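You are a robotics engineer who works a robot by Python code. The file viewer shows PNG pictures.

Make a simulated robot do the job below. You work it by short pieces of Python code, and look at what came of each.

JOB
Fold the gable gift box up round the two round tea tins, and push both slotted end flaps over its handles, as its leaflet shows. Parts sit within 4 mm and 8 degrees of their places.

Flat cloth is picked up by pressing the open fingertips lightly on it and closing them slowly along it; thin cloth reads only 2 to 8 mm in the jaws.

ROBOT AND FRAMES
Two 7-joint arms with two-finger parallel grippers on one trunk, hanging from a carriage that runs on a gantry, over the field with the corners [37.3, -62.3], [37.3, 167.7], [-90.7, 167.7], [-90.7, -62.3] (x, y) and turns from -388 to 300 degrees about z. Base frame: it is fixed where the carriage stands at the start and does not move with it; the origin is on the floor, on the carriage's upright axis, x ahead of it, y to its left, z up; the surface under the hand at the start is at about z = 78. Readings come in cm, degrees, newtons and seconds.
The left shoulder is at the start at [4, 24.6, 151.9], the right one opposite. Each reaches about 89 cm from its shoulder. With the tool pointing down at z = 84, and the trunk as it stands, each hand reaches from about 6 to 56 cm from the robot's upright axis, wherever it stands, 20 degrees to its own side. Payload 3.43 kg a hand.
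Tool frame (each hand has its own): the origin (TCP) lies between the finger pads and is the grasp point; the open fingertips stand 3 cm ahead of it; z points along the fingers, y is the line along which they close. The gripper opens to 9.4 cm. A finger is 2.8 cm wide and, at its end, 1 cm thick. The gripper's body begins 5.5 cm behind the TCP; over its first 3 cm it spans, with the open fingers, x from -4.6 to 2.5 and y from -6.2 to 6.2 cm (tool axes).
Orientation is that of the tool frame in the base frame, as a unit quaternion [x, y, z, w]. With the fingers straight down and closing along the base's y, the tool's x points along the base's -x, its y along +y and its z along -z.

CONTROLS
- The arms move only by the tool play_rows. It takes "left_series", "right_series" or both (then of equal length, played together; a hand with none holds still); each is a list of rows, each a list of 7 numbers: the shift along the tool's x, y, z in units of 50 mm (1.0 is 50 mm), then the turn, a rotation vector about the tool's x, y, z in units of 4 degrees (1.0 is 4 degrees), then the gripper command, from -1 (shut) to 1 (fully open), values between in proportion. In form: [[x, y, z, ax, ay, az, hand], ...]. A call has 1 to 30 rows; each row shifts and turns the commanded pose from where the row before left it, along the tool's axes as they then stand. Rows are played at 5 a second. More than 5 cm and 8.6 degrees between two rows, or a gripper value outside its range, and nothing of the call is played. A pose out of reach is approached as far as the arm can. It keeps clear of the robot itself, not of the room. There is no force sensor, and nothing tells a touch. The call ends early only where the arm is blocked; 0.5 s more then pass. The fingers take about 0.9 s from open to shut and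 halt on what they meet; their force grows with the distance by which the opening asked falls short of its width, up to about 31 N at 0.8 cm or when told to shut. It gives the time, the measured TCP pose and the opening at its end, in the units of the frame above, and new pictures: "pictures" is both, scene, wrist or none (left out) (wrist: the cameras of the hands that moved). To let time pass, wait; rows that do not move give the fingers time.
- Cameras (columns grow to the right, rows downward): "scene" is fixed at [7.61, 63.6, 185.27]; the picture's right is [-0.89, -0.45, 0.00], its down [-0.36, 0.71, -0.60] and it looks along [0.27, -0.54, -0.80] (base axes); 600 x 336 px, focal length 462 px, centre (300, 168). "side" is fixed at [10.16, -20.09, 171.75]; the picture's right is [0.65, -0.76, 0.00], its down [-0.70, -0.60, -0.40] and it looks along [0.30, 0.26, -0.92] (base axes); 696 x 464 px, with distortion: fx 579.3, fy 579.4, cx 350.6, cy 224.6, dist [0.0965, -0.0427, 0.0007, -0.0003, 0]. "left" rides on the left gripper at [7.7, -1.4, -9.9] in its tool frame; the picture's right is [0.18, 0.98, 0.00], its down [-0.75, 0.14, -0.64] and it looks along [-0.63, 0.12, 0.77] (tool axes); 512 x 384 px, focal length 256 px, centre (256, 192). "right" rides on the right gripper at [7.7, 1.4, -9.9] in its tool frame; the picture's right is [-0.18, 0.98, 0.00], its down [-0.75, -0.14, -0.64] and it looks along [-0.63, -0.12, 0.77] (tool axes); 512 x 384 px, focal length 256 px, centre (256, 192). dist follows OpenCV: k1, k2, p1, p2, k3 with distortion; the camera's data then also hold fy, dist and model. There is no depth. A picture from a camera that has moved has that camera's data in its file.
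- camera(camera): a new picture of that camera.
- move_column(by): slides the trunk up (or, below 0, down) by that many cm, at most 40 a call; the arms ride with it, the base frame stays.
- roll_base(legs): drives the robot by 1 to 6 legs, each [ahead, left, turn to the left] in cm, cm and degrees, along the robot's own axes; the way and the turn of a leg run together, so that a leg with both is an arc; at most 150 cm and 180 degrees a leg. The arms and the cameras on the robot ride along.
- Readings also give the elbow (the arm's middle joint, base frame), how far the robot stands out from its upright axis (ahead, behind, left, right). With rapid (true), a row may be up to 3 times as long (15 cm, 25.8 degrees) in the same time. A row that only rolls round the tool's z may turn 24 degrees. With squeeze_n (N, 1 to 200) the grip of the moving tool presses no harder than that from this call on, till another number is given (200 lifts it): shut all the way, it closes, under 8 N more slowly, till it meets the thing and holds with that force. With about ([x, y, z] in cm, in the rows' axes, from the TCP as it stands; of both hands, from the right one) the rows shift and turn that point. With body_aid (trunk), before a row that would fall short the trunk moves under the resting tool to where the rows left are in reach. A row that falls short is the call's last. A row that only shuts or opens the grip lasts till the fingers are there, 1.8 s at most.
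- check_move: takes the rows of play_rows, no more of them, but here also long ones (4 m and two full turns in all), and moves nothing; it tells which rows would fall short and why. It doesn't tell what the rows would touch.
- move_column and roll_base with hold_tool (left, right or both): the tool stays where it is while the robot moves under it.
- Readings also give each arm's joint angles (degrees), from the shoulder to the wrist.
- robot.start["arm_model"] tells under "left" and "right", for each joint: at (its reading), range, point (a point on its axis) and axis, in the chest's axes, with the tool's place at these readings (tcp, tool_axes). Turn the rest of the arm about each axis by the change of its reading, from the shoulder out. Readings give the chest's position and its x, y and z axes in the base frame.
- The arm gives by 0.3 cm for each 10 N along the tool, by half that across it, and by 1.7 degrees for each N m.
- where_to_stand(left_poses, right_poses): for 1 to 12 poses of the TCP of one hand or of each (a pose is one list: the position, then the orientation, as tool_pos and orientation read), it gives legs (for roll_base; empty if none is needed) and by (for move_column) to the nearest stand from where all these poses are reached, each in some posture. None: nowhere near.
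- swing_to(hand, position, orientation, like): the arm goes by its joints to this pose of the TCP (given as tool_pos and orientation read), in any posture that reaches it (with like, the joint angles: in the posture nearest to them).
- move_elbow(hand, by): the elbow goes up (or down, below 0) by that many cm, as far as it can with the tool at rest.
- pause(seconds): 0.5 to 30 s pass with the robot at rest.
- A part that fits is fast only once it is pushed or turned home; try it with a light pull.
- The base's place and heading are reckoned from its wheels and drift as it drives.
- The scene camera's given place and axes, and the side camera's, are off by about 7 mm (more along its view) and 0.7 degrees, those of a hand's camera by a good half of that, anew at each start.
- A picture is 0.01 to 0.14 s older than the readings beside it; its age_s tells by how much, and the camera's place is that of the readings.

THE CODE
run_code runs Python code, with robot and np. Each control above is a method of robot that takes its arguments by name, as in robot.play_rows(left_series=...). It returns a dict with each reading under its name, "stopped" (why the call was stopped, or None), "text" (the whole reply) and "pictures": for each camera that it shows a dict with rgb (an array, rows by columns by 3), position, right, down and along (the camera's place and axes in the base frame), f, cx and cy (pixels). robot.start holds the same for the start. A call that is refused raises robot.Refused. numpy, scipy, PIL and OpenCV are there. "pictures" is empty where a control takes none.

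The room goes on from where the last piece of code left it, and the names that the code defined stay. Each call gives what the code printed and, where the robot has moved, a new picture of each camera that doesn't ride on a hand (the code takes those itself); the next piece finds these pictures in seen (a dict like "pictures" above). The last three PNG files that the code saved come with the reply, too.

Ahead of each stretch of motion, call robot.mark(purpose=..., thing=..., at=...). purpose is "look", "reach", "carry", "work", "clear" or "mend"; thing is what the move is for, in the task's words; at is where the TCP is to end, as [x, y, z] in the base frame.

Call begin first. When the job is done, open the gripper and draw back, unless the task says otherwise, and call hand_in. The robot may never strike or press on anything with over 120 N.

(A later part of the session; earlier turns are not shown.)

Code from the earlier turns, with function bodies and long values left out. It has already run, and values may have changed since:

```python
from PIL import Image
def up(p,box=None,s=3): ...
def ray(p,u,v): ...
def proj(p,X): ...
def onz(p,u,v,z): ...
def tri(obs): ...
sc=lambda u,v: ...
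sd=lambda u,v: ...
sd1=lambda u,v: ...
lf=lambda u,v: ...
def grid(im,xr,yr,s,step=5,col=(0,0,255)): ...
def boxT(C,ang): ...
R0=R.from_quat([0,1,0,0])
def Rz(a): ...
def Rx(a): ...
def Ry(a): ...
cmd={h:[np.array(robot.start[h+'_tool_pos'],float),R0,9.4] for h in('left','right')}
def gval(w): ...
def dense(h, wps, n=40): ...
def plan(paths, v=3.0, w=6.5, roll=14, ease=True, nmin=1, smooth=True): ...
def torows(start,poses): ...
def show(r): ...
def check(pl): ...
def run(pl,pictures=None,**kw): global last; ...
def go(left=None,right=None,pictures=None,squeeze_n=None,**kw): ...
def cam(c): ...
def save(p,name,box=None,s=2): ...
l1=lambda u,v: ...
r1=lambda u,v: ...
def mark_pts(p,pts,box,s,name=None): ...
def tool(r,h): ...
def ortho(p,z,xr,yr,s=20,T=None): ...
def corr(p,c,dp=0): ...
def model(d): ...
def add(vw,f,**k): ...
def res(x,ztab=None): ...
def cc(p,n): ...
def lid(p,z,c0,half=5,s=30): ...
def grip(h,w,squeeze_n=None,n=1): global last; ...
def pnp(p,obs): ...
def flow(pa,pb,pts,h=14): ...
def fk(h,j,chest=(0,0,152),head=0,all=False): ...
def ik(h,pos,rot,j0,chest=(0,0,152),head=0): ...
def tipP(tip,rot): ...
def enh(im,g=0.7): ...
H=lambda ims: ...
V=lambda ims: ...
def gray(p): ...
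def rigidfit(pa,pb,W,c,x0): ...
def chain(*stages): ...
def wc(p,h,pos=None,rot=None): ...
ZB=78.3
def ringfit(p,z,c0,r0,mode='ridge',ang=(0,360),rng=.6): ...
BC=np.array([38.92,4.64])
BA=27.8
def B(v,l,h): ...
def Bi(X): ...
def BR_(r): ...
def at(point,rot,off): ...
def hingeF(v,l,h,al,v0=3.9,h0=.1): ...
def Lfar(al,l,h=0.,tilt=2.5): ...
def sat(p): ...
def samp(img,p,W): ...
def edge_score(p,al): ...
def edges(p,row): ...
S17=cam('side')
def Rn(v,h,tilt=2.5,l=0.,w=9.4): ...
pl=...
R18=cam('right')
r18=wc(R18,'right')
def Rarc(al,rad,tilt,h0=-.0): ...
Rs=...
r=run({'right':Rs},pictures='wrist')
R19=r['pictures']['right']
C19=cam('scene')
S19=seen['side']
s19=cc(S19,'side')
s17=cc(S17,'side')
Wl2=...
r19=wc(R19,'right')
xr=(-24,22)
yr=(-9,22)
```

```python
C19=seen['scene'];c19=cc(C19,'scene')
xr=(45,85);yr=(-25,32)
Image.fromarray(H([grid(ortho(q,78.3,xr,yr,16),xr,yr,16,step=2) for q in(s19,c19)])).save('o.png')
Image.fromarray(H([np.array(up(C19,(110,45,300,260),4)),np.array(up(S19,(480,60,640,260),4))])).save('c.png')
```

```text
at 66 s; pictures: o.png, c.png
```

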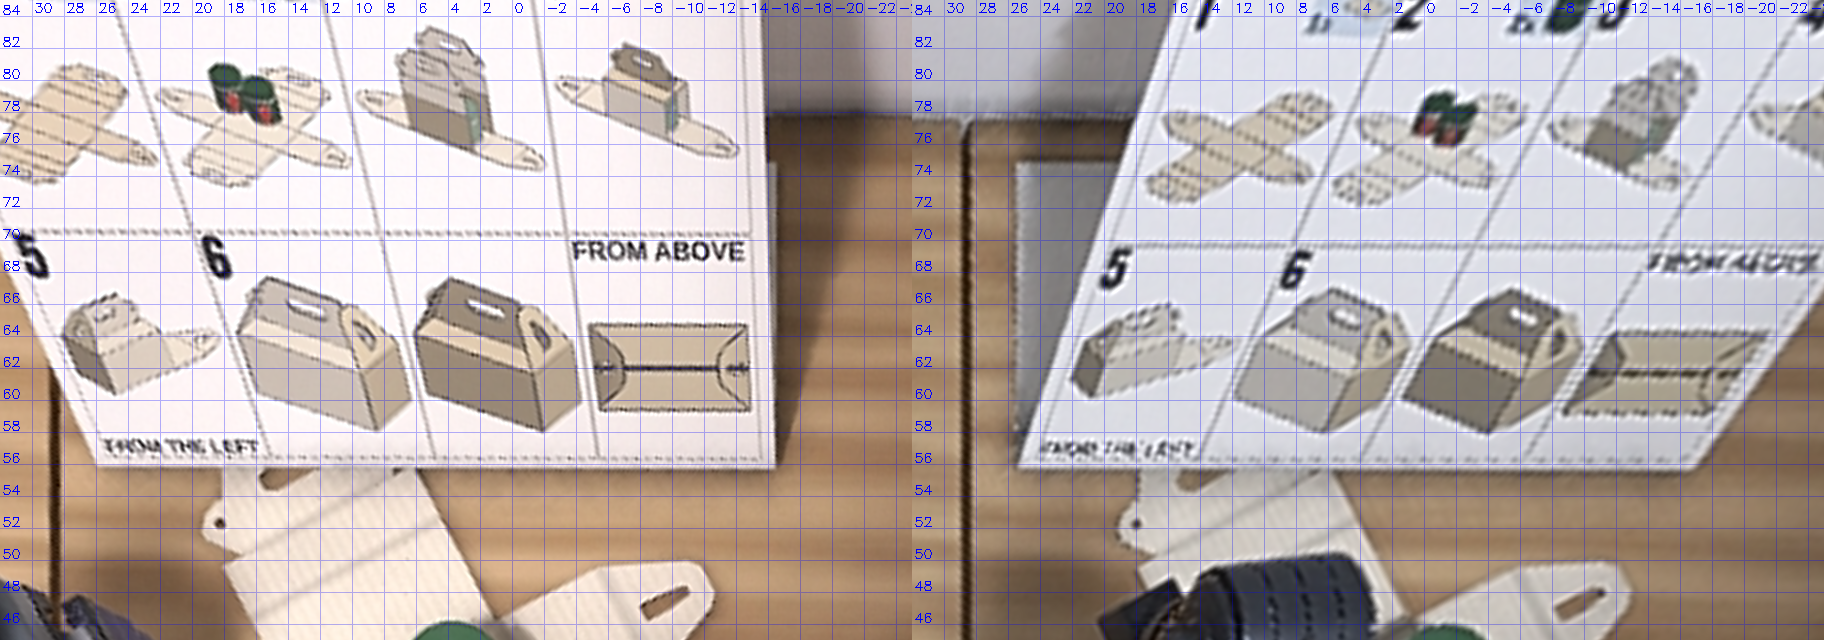

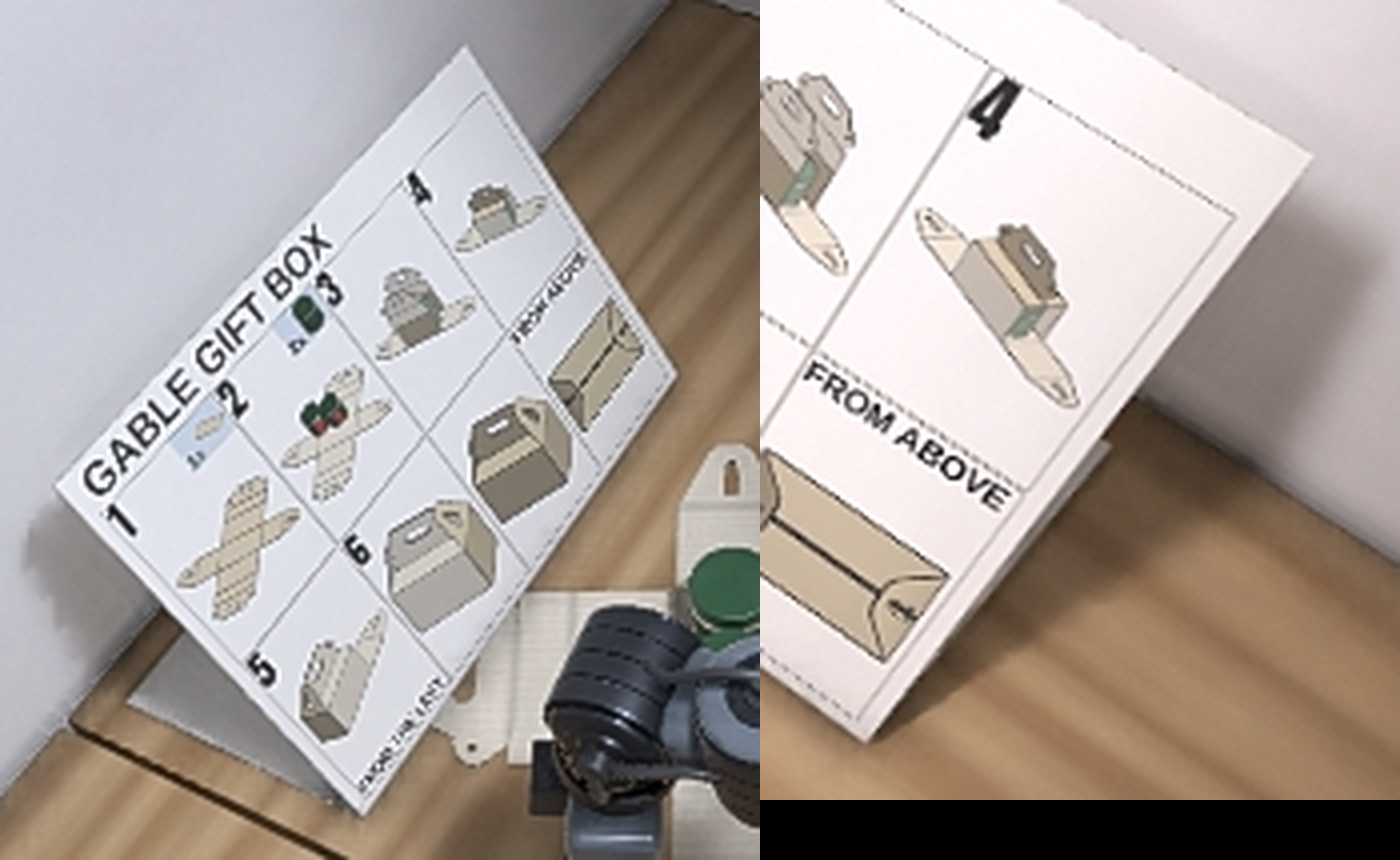

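```python
rt=Ry(-45)*R0;cor=[-1.4,0,3]
c0=np.array([67.4,9,99.]);tg=np.array([.945,0,.33])
robot.mark(purpose='mend',thing='leaflet stand that holds the far handle',at=list(at(c0+2*tg,rt,cor)))
pl=chain(({'left':[((46,19,95),Ry(-22)*Rz(14)*R0,8),(at(c0-1.5*tg,rt,cor),rt,6.5)]},dict(v=3)),({'left':[(at(c0+2*tg,rt,cor),rt,6.5)]},dict(v=.6,ease=False)))
check(pl);run(pl)
R20=cam('right');S20=cam('side');C20=cam('scene')
Image.fromarray(H([np.array(up(q,(0,0,260,240),3.4)) for q in(R19,R20)])).save('r.png')
Image.fromarray(H([np.array(up(q,(110,120,380,290),3.3)) for q in(C19,C20)])).save('c.png')
Image.fromarray(H([np.array(up(q,(290,90,560,290),3.3)) for q in(S19,S20)])).save('s.png')
```

```text
every row is in reach
left [ 66.26   8.96 100.87] err [ 0.08 -0.04  0.08] rot err [0.2 0.2 0.2] w 6.51 j [24.6, 3.0, -33.8, 69.9, 14.1, -50.7, 21.9]
right [29.04 -0.6  91.97] err [ 0.12  0.03 -0.11] rot err [0.1 0.2 0. ] w 9.42 j [0.9, 15.7, -49.1, 102.8, -36.3, -78.8, -30.4]
t 70.3 stopped None chest [-0.01, -0.08, 146.78]
at 70 s; pictures: scene, side, r.png, c.png, s.png
```

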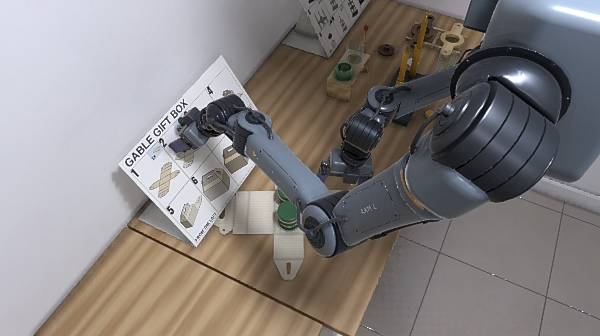

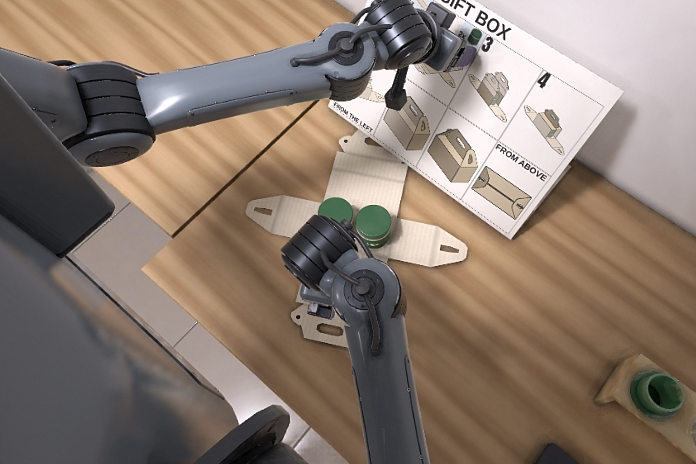

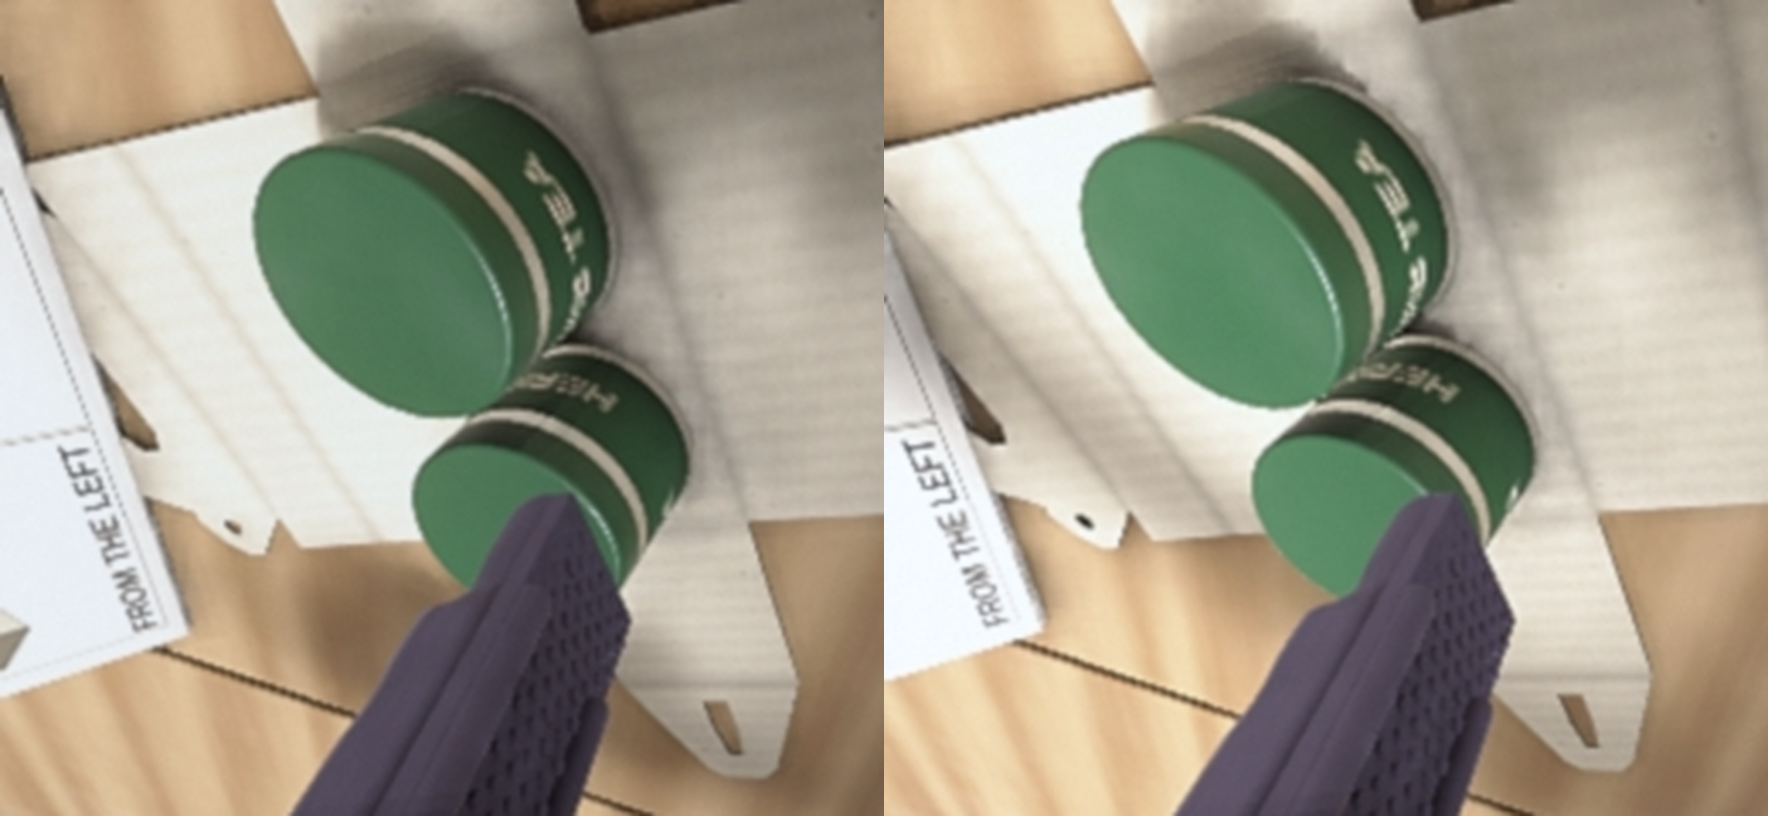

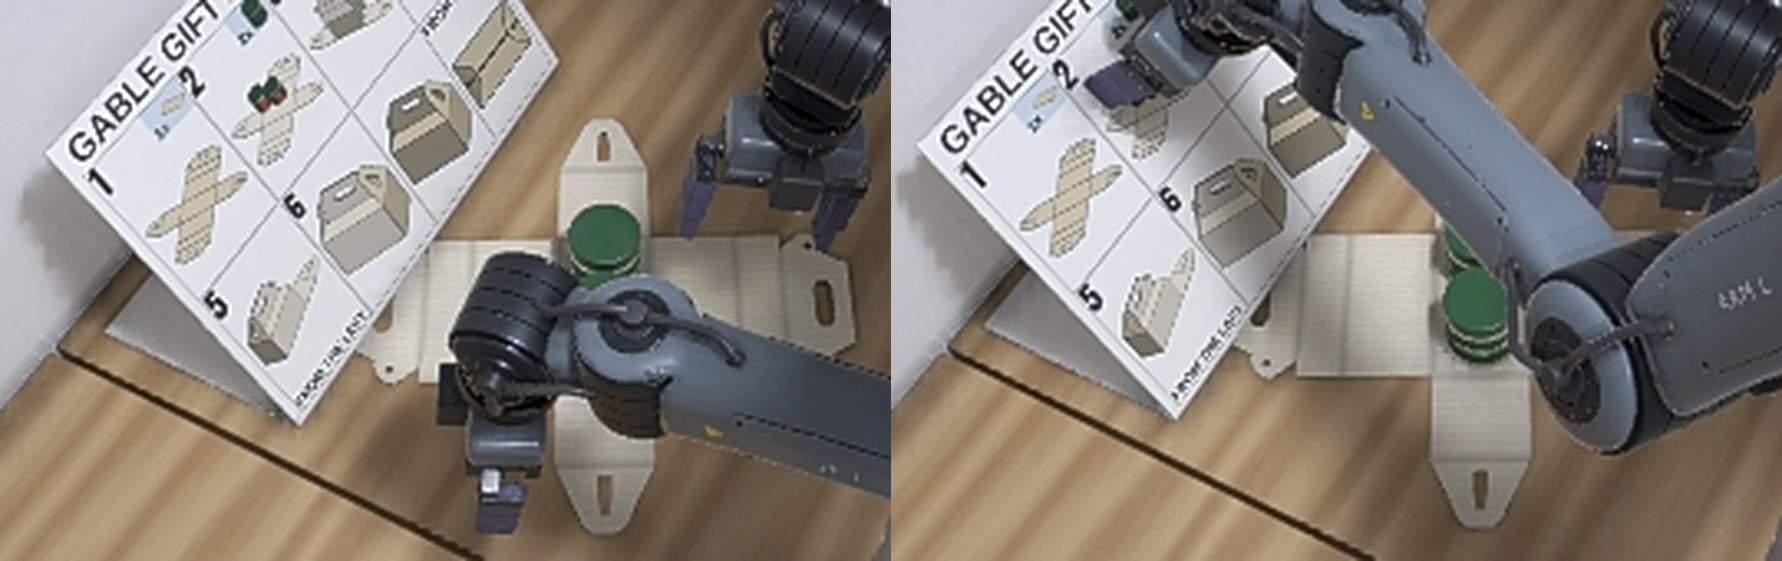

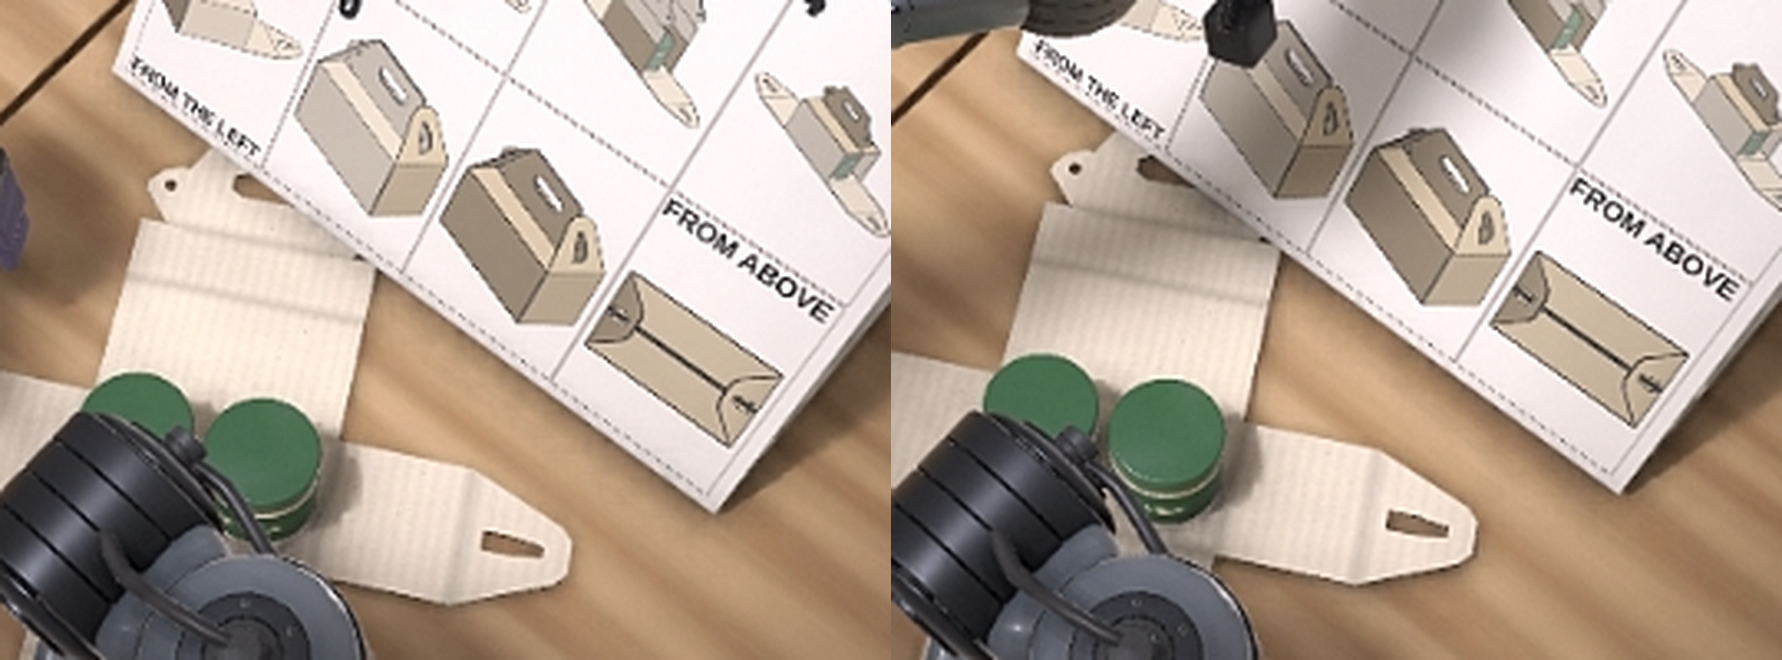

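```python
s20=cc(S20,'side')
Wq=boxT(BC,BA)(np.array([[v+1,l,78.3] for v in np.arange(-5,5,.12) for l in list(np.arange(14,21,.12))+list(np.arange(-21,-11,.12))]))
d=rigidfit(s19,s20,Wq,B(1,0,0),[1.3,0,0.01]);print(d)
BC=B(.98,0,0)[:2]+d[:2];BA=BA-.3+d[2];print(BC,BA)
rz=BR_(Rz(90))
robot.mark(purpose='mend',thing='hold the blank by its near handle',at=list(B(-14.4,0,2.85)))
pl=chain(({'right':[(B(-14.4,0,5),rz,2.6),(B(-14.4,0,2.8),rz,2.6)]},dict(v=2.4)),({'left':[(at(c0+3.6*tg,rt,cor),rt,6.5)]},dict(v=.4,ease=False)))
check(pl);run(pl)
R21=cam('right');S21=cam('side');C21=cam('scene')
save(R21,'r.png')
Image.fromarray(H([np.array(up(q,(110,120,380,290),3.3)) for q in(C20,C21)])).save('c.png')
Image.fromarray(H([np.array(up(q,(290,90,560,290),3.3)) for q in(S20,S21)])).save('s.png')
```

```text
[1.32 0.11 0.17 0.83]
[41.1   5.21] 27.672975251363752
every row is in reach
left [ 67.69   8.97 101.25] err [-0.   -0.03 -0.07] rot err [0.2 0.2 0.2] w 6.51 j [27.0, 1.9, -32.7, 66.7, 12.8, -50.0, 22.0]
right [28.28 -1.43 81.1 ] err [-0.07  0.05  0.15] rot err [ 0.1 -0.1 -0.1] w 4.56 j [5.4, 9.7, -51.0, 78.0, -32.5, -70.8, -35.6]
t 73.4 stopped None chest [-0.04, -0.11, 146.76]
at 73 s; pictures: scene, side, r.png, c.png, s.png
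```

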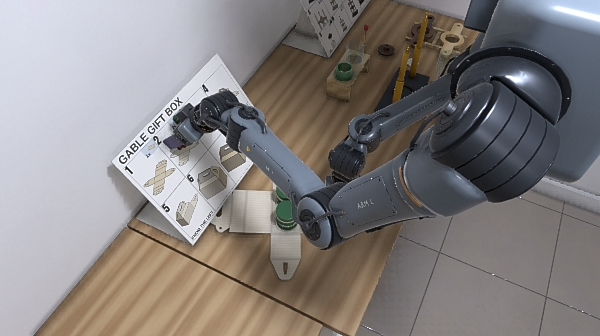

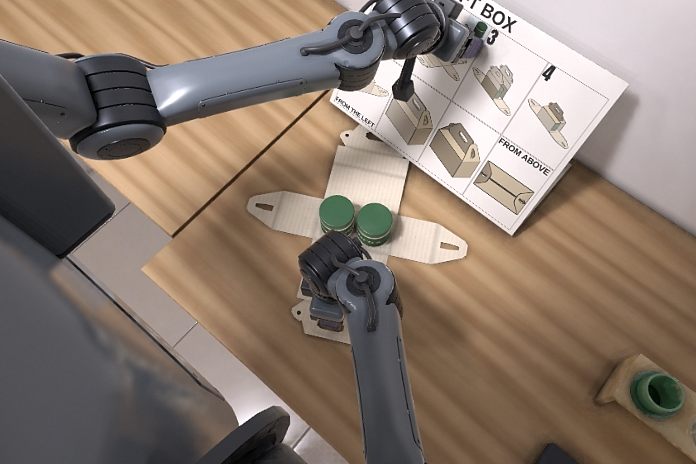

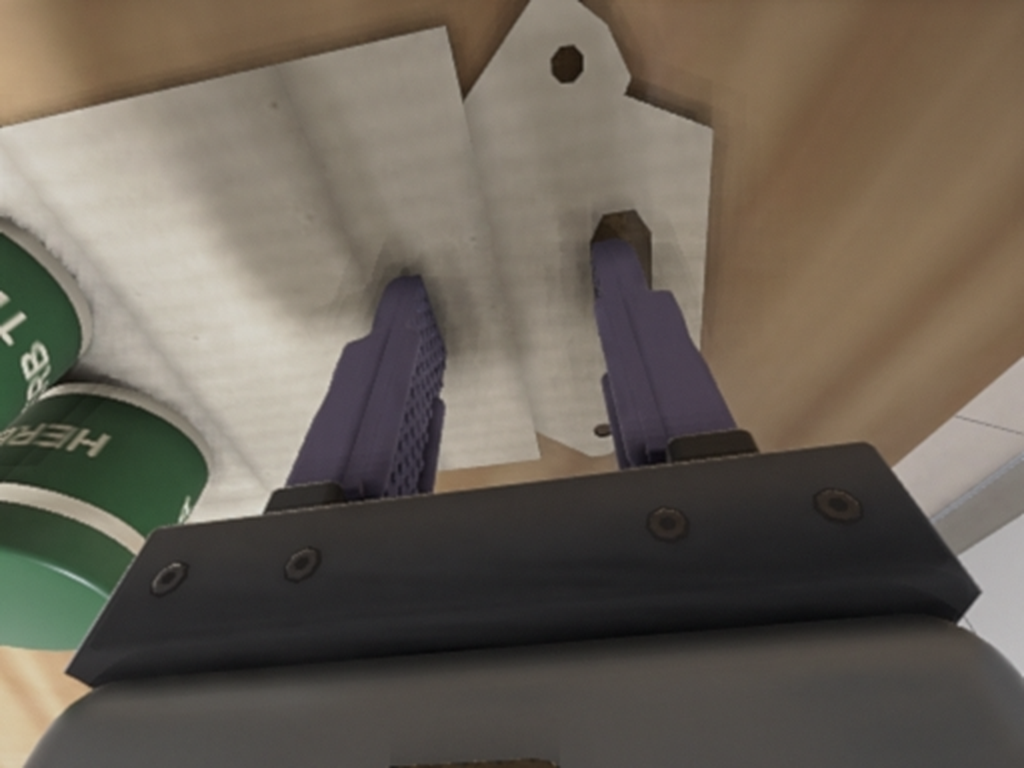

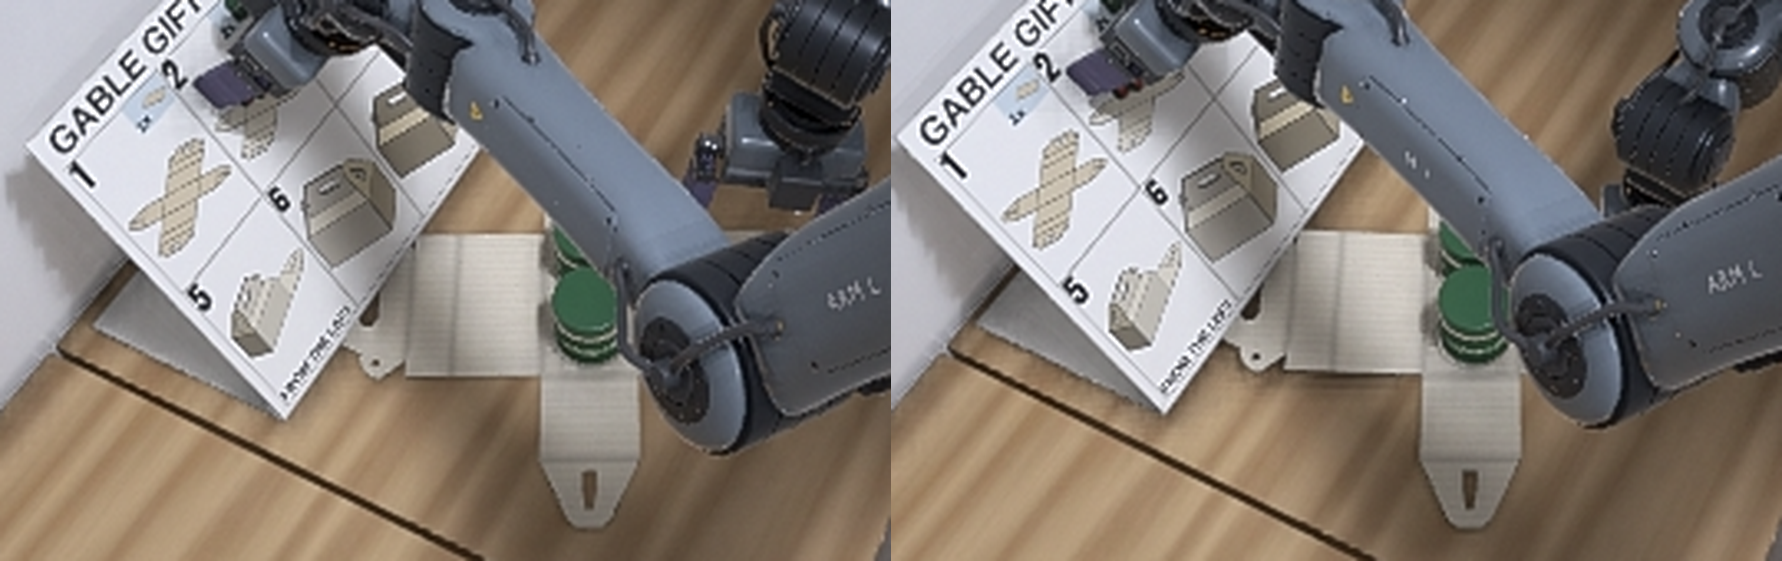

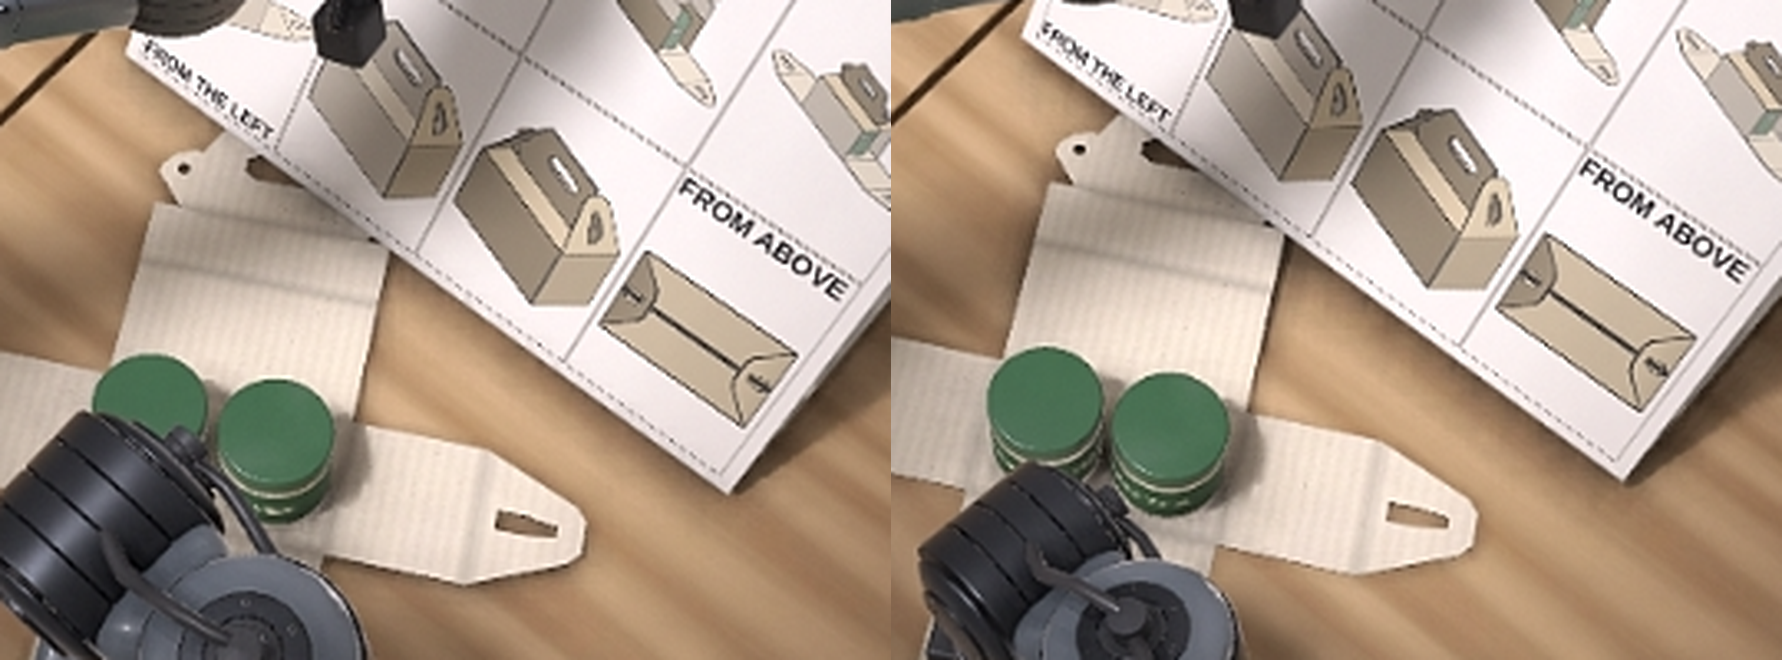

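```python
s21,c20,c21=cc(S21,'side'),cc(C20,'scene'),cc(C21,'scene')
def disp(Xp,h=6):
    a=proj(s20,Xp);b=proj(c20,Xp)
    fa=flow(S20,S21,[a-.5],h=h)[0];fb=flow(C20,C21,[b-.5],h=h-1)[0]
    X0=tri([(s20,*a),(c20,*b)])[0];X1,e=tri([(s21,*(a+fa)),(c21,*(b+fb))]);return (X1-X0).round(2),e
for n,p in dict(ear=B(17.2,5.6,.15),roofcorner=B(14.7,6.8,.15),basecorner=B(3.9,6.8,.15),gablecorner=B(3.9,14.1,.15),slot=B(0,17,.15),gc2=B(-3.9,14.1,.15),BL=np.array([57.,25.4,78.5]),text=np.array([57.8,20,79.8])).items(): print(n,*disp(p))
save(C21,'c.png',(170,175,310,285),9)
```

```text
ear [0.7  0.25 0.86] [0.01, 0.01]
roofcorner [0.72 0.34 0.88] [0.01, 0.01]
basecorner [ 0.56  0.13 -0.02] [0.14, 0.14]
gablecorner [ 0.65  0.28 -0.  ] [0.04, 0.04]
slot [0.7  0.38 0.04] [0.01, 0.01]
gc2 [0.73 0.3  0.07] [0.0, 0.0]
BL [ 1.83 -0.1   0.28] [0.83, 0.83]
text [0.71 0.23 0.74] [0.02, 0.02]
at 73 s; pictures: c.png
```

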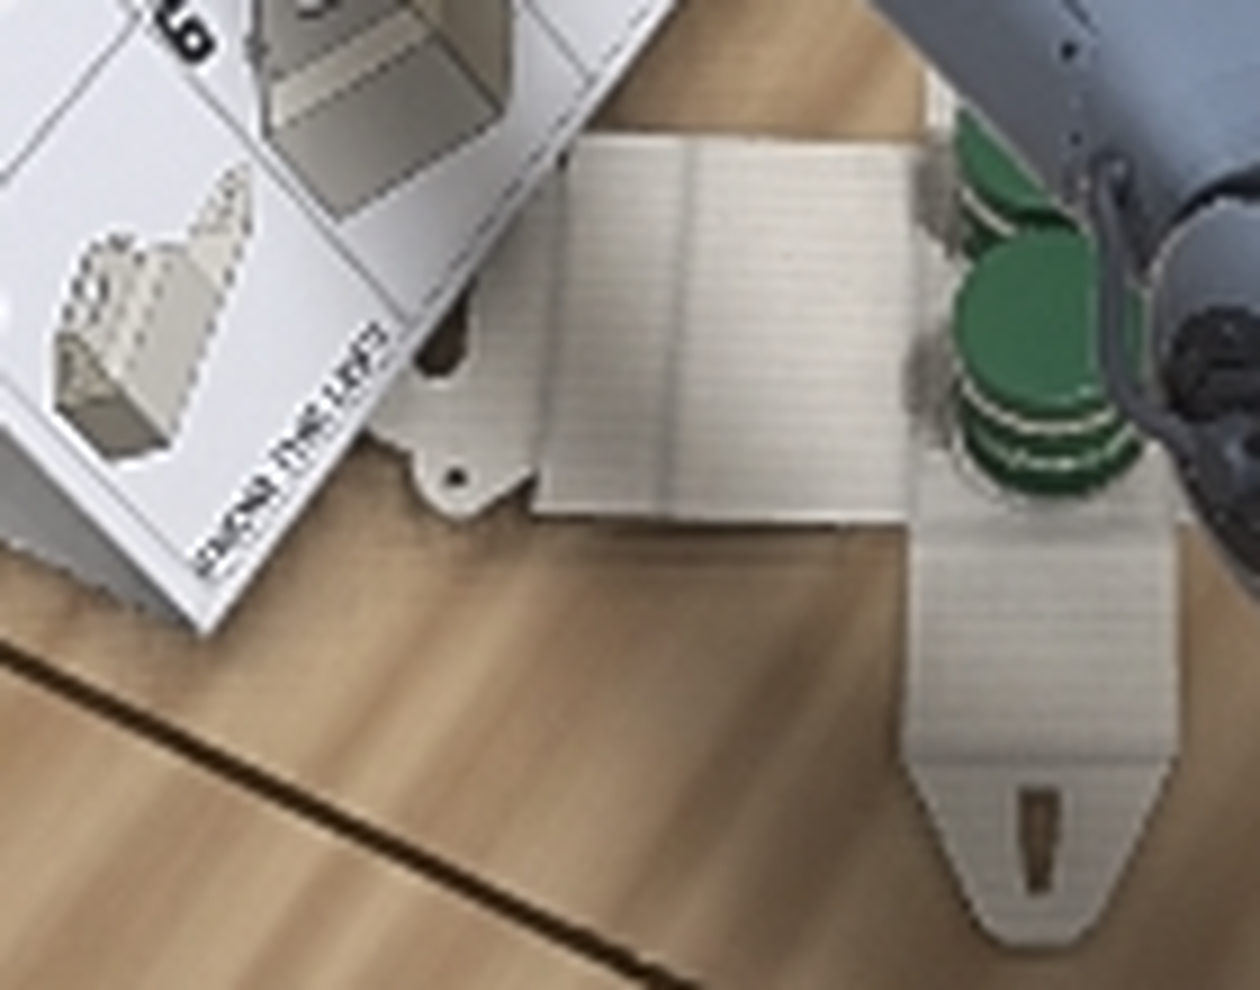

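```python
robot.mark(purpose='mend',thing='draw the blank to the table edge to free it from the leaflet stand',at=[12.5,-5.8,80.75])
p0=cmd['right'][0].copy()
pl=chain(({'left':[(at(c0+1*tg,rt,cor),rt)],'right':[(None,None,4.6)]},dict(v=.7,ease=False)),
 ({'left':[((57,13,101),Ry(-38)*R0,7.5),((44,20,99),Ry(-20)*R0,9.4)],'right':[(p0+[0,0,-.1],None),(p0+[0,0,-.22],None)]},dict(v=4.0,ease=False)),
 ({'left':[((30,22,95),Ry(-5)*Rz(-25)*R0),((19,20,92),Rz(-55)*R0)],'right':[(p0+[-7,-1.9,-.22],None),((12.5,-5.8,p0[2]-.22),None)]},dict(v=2.4,w=4.5)))
print(len(pl['left']));check(pl);run(pl)
S22=cam('side');C22=cam('scene');L22=cam('left');R22=cam('right');save(L22,'l.png');save(R22,'r.png')
xr=(0,65);yr=(-28,30)
Image.fromarray(H([grid(ortho(q,78.3,xr,yr,15),xr,yr,15,step=5) for q in(cc(S22,'side'),cc(C22,'scene'))])).save('o.png')
```

```text
26
every row is in reach
left [19.13 19.91 91.95] err [ 0.13 -0.09 -0.05] rot err [-0. -0. -0.] w 9.39 j [-38.1, 10.3, -7.8, 122.1, -25.0, -82.3, -17.7]
right [13.35 -5.53 81.06] err [0.85 0.27 0.33] rot err [ 0.7 -1.1 -0.5] w 4.6 j [-1.5, 26.8, -72.2, 96.3, -15.7, -68.6, -28.3]
t 79.2 stopped None chest [0.07, 0.01, 146.9]
at 79 s; pictures: scene, side, l.png, r.png, o.png
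```

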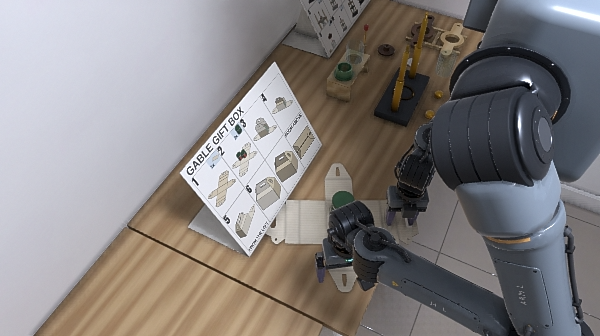

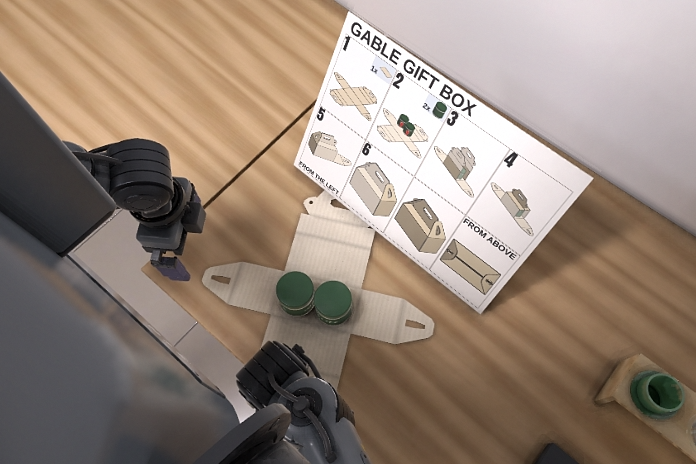

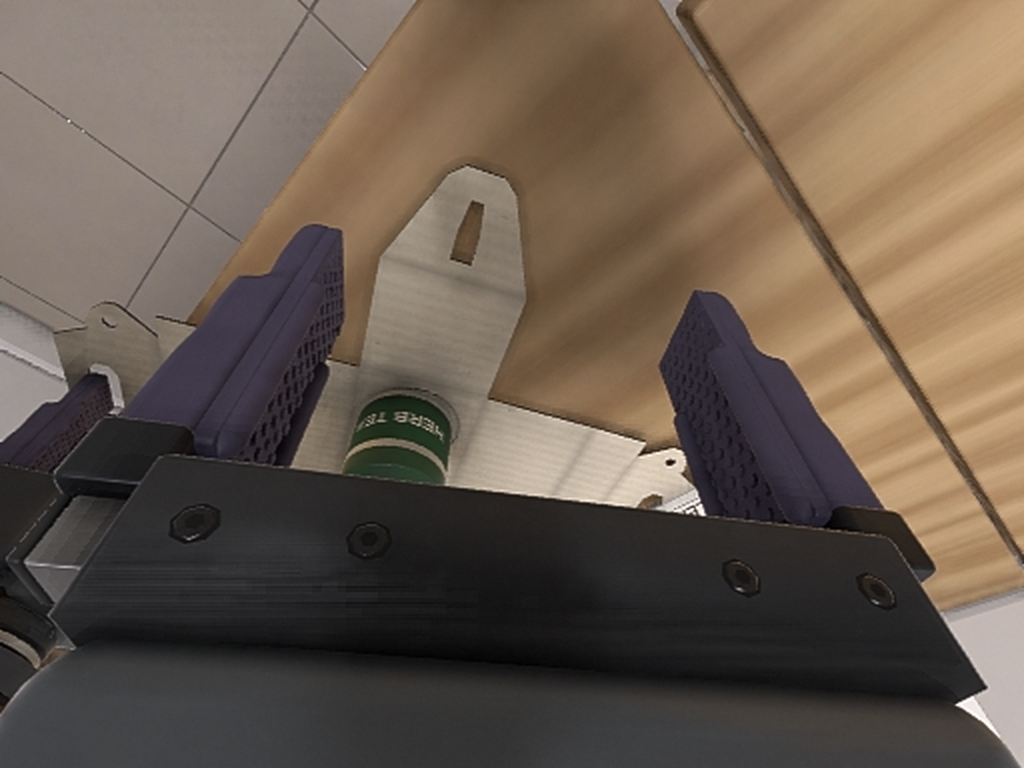

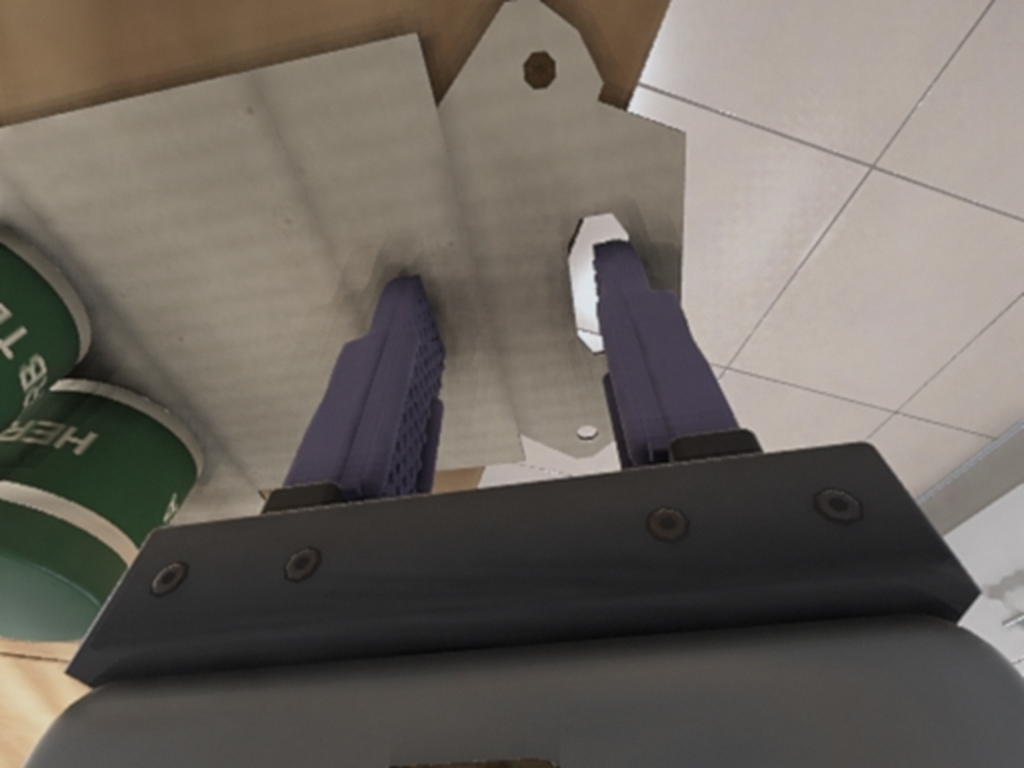

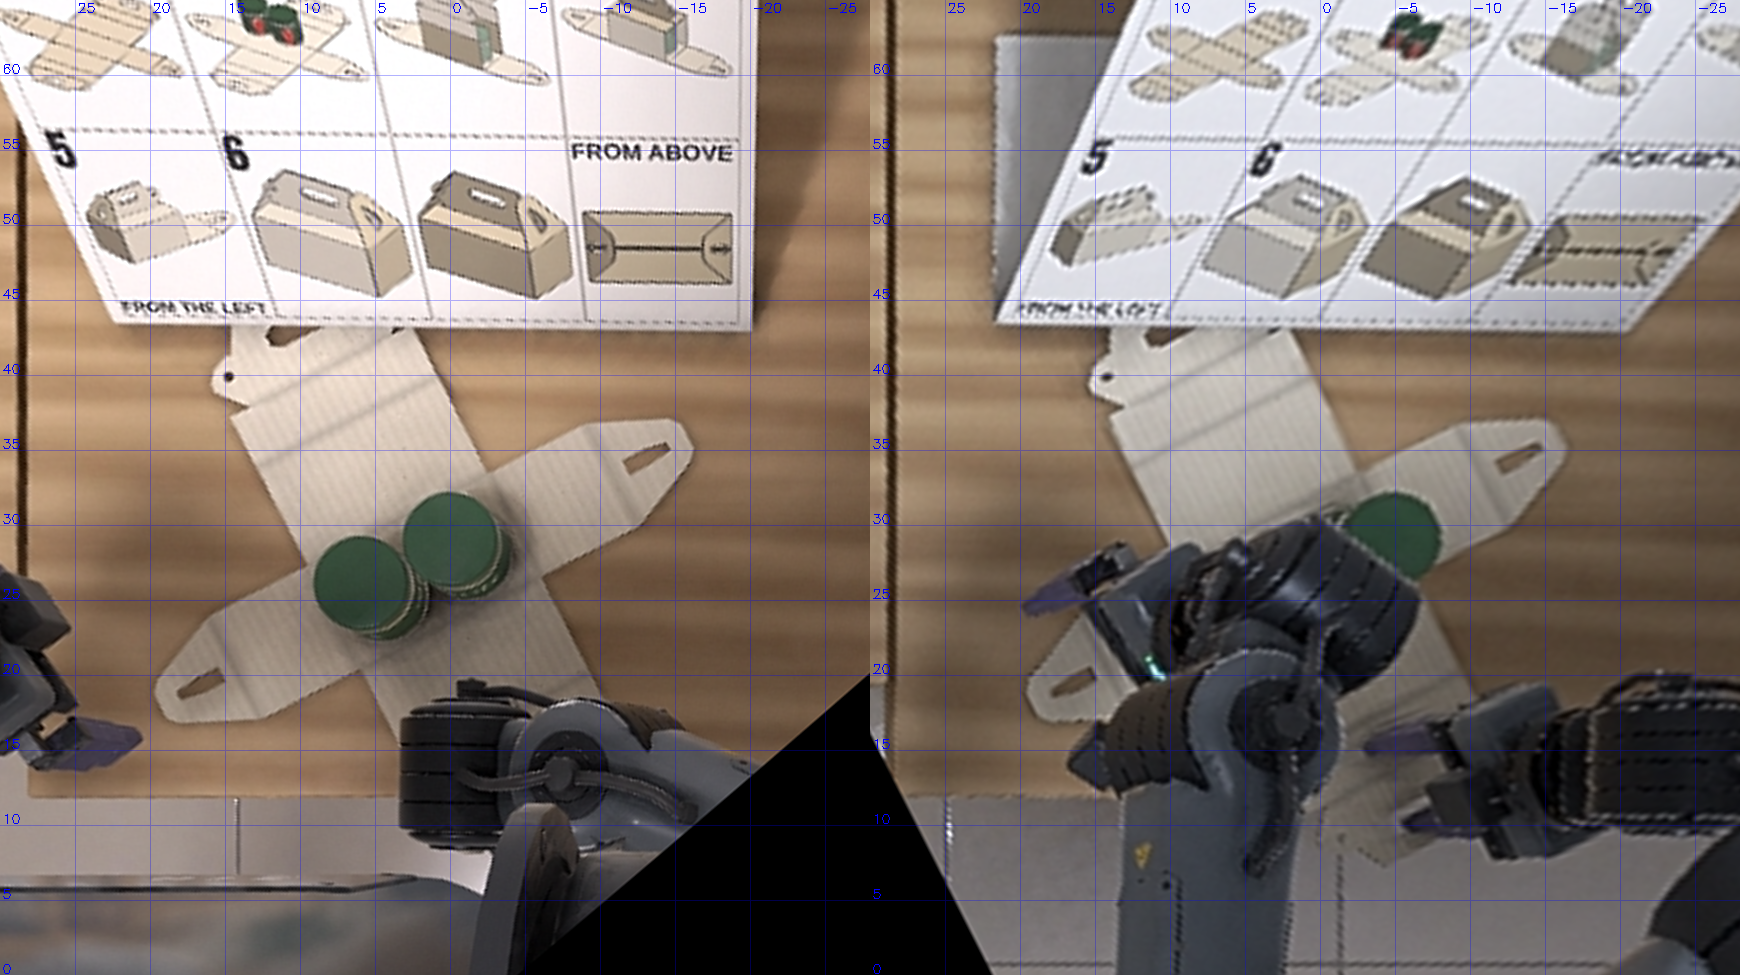

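```python
BC=np.array([25.7,1.4]);BA=27.0
def Lh(v,l,h,lean=10,w=9.4):
    rot=BR_(Ry(lean)*Rz(-90));return [at(B(v,l,h),rot,[0,5.35,3]),rot,w]
def Rq(p,yaw=-14,pitch=55):
    rot=Rz(yaw)*Ry(-pitch)*Rz(90)*R0;return [at(p,rot,[0,0,3]),rot,0]
robot.mark(purpose='mend',thing='free the far handle from the leaflet stand',at=list(Lh(-18.2,0,1.2)[0]))
p0=cmd['right'][0].copy()
pl=chain(({'right':[(p0+[-1.2,-.3,0],None)]},dict(v=.6,ease=False)),({'right':[(p0+[-.4,0,.6],None)]},dict(v=.6,ease=False)),
 ({'right':[(p0+[0,-.3,4],None),((24,-14,87),Ry(-22)*Rz(100)*R0,2),((35,-15,85),Rz(-10)*Ry(-45)*Rz(90)*R0,0),Rq((41.3,-15,80.9))],
   'left':[((18,19,92),None),((12,10,90),Rz(-60)*R0),Lh(-18.2,4,6,6),Lh(-18.2,0,1.5)]},dict(v=3)))
print(len(pl['left']));check(pl);run(pl)
S23=cam('side');C23=cam('scene');L23=cam('left');R23=cam('right');save(L23,'l.png');save(R23,'r.png')
l23=wc(L23,'left');xr=(-26,-6);yr=(-9,9)
Image.fromarray(grid(ortho(l23,ZB,xr,yr,45,boxT(BC,BA)),xr,yr,45,step=1)).save('o.png')
```

```text
21
every row is in reach
left [ 5.48 -9.1  83.51] err [ 0.23 -0.08 -0.02] rot err [ 0.1  0.4 -0.1] w 9.39 j [-11.5, 6.2, -68.7, 86.6, -6.7, -75.8, 11.9]
right [ 38.98 -14.26  82.65] err [0.06 0.15 0.03] rot err [-0.1  0.1 -0.1] w 0.0 j [22.2, 19.4, -105.4, 67.5, 61.9, -53.6, -23.2]
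t 83.9 stopped None chest [0.01, 0.02, 146.9]
at 84 s; pictures: scene, side, l.png, r.png, o.png
```

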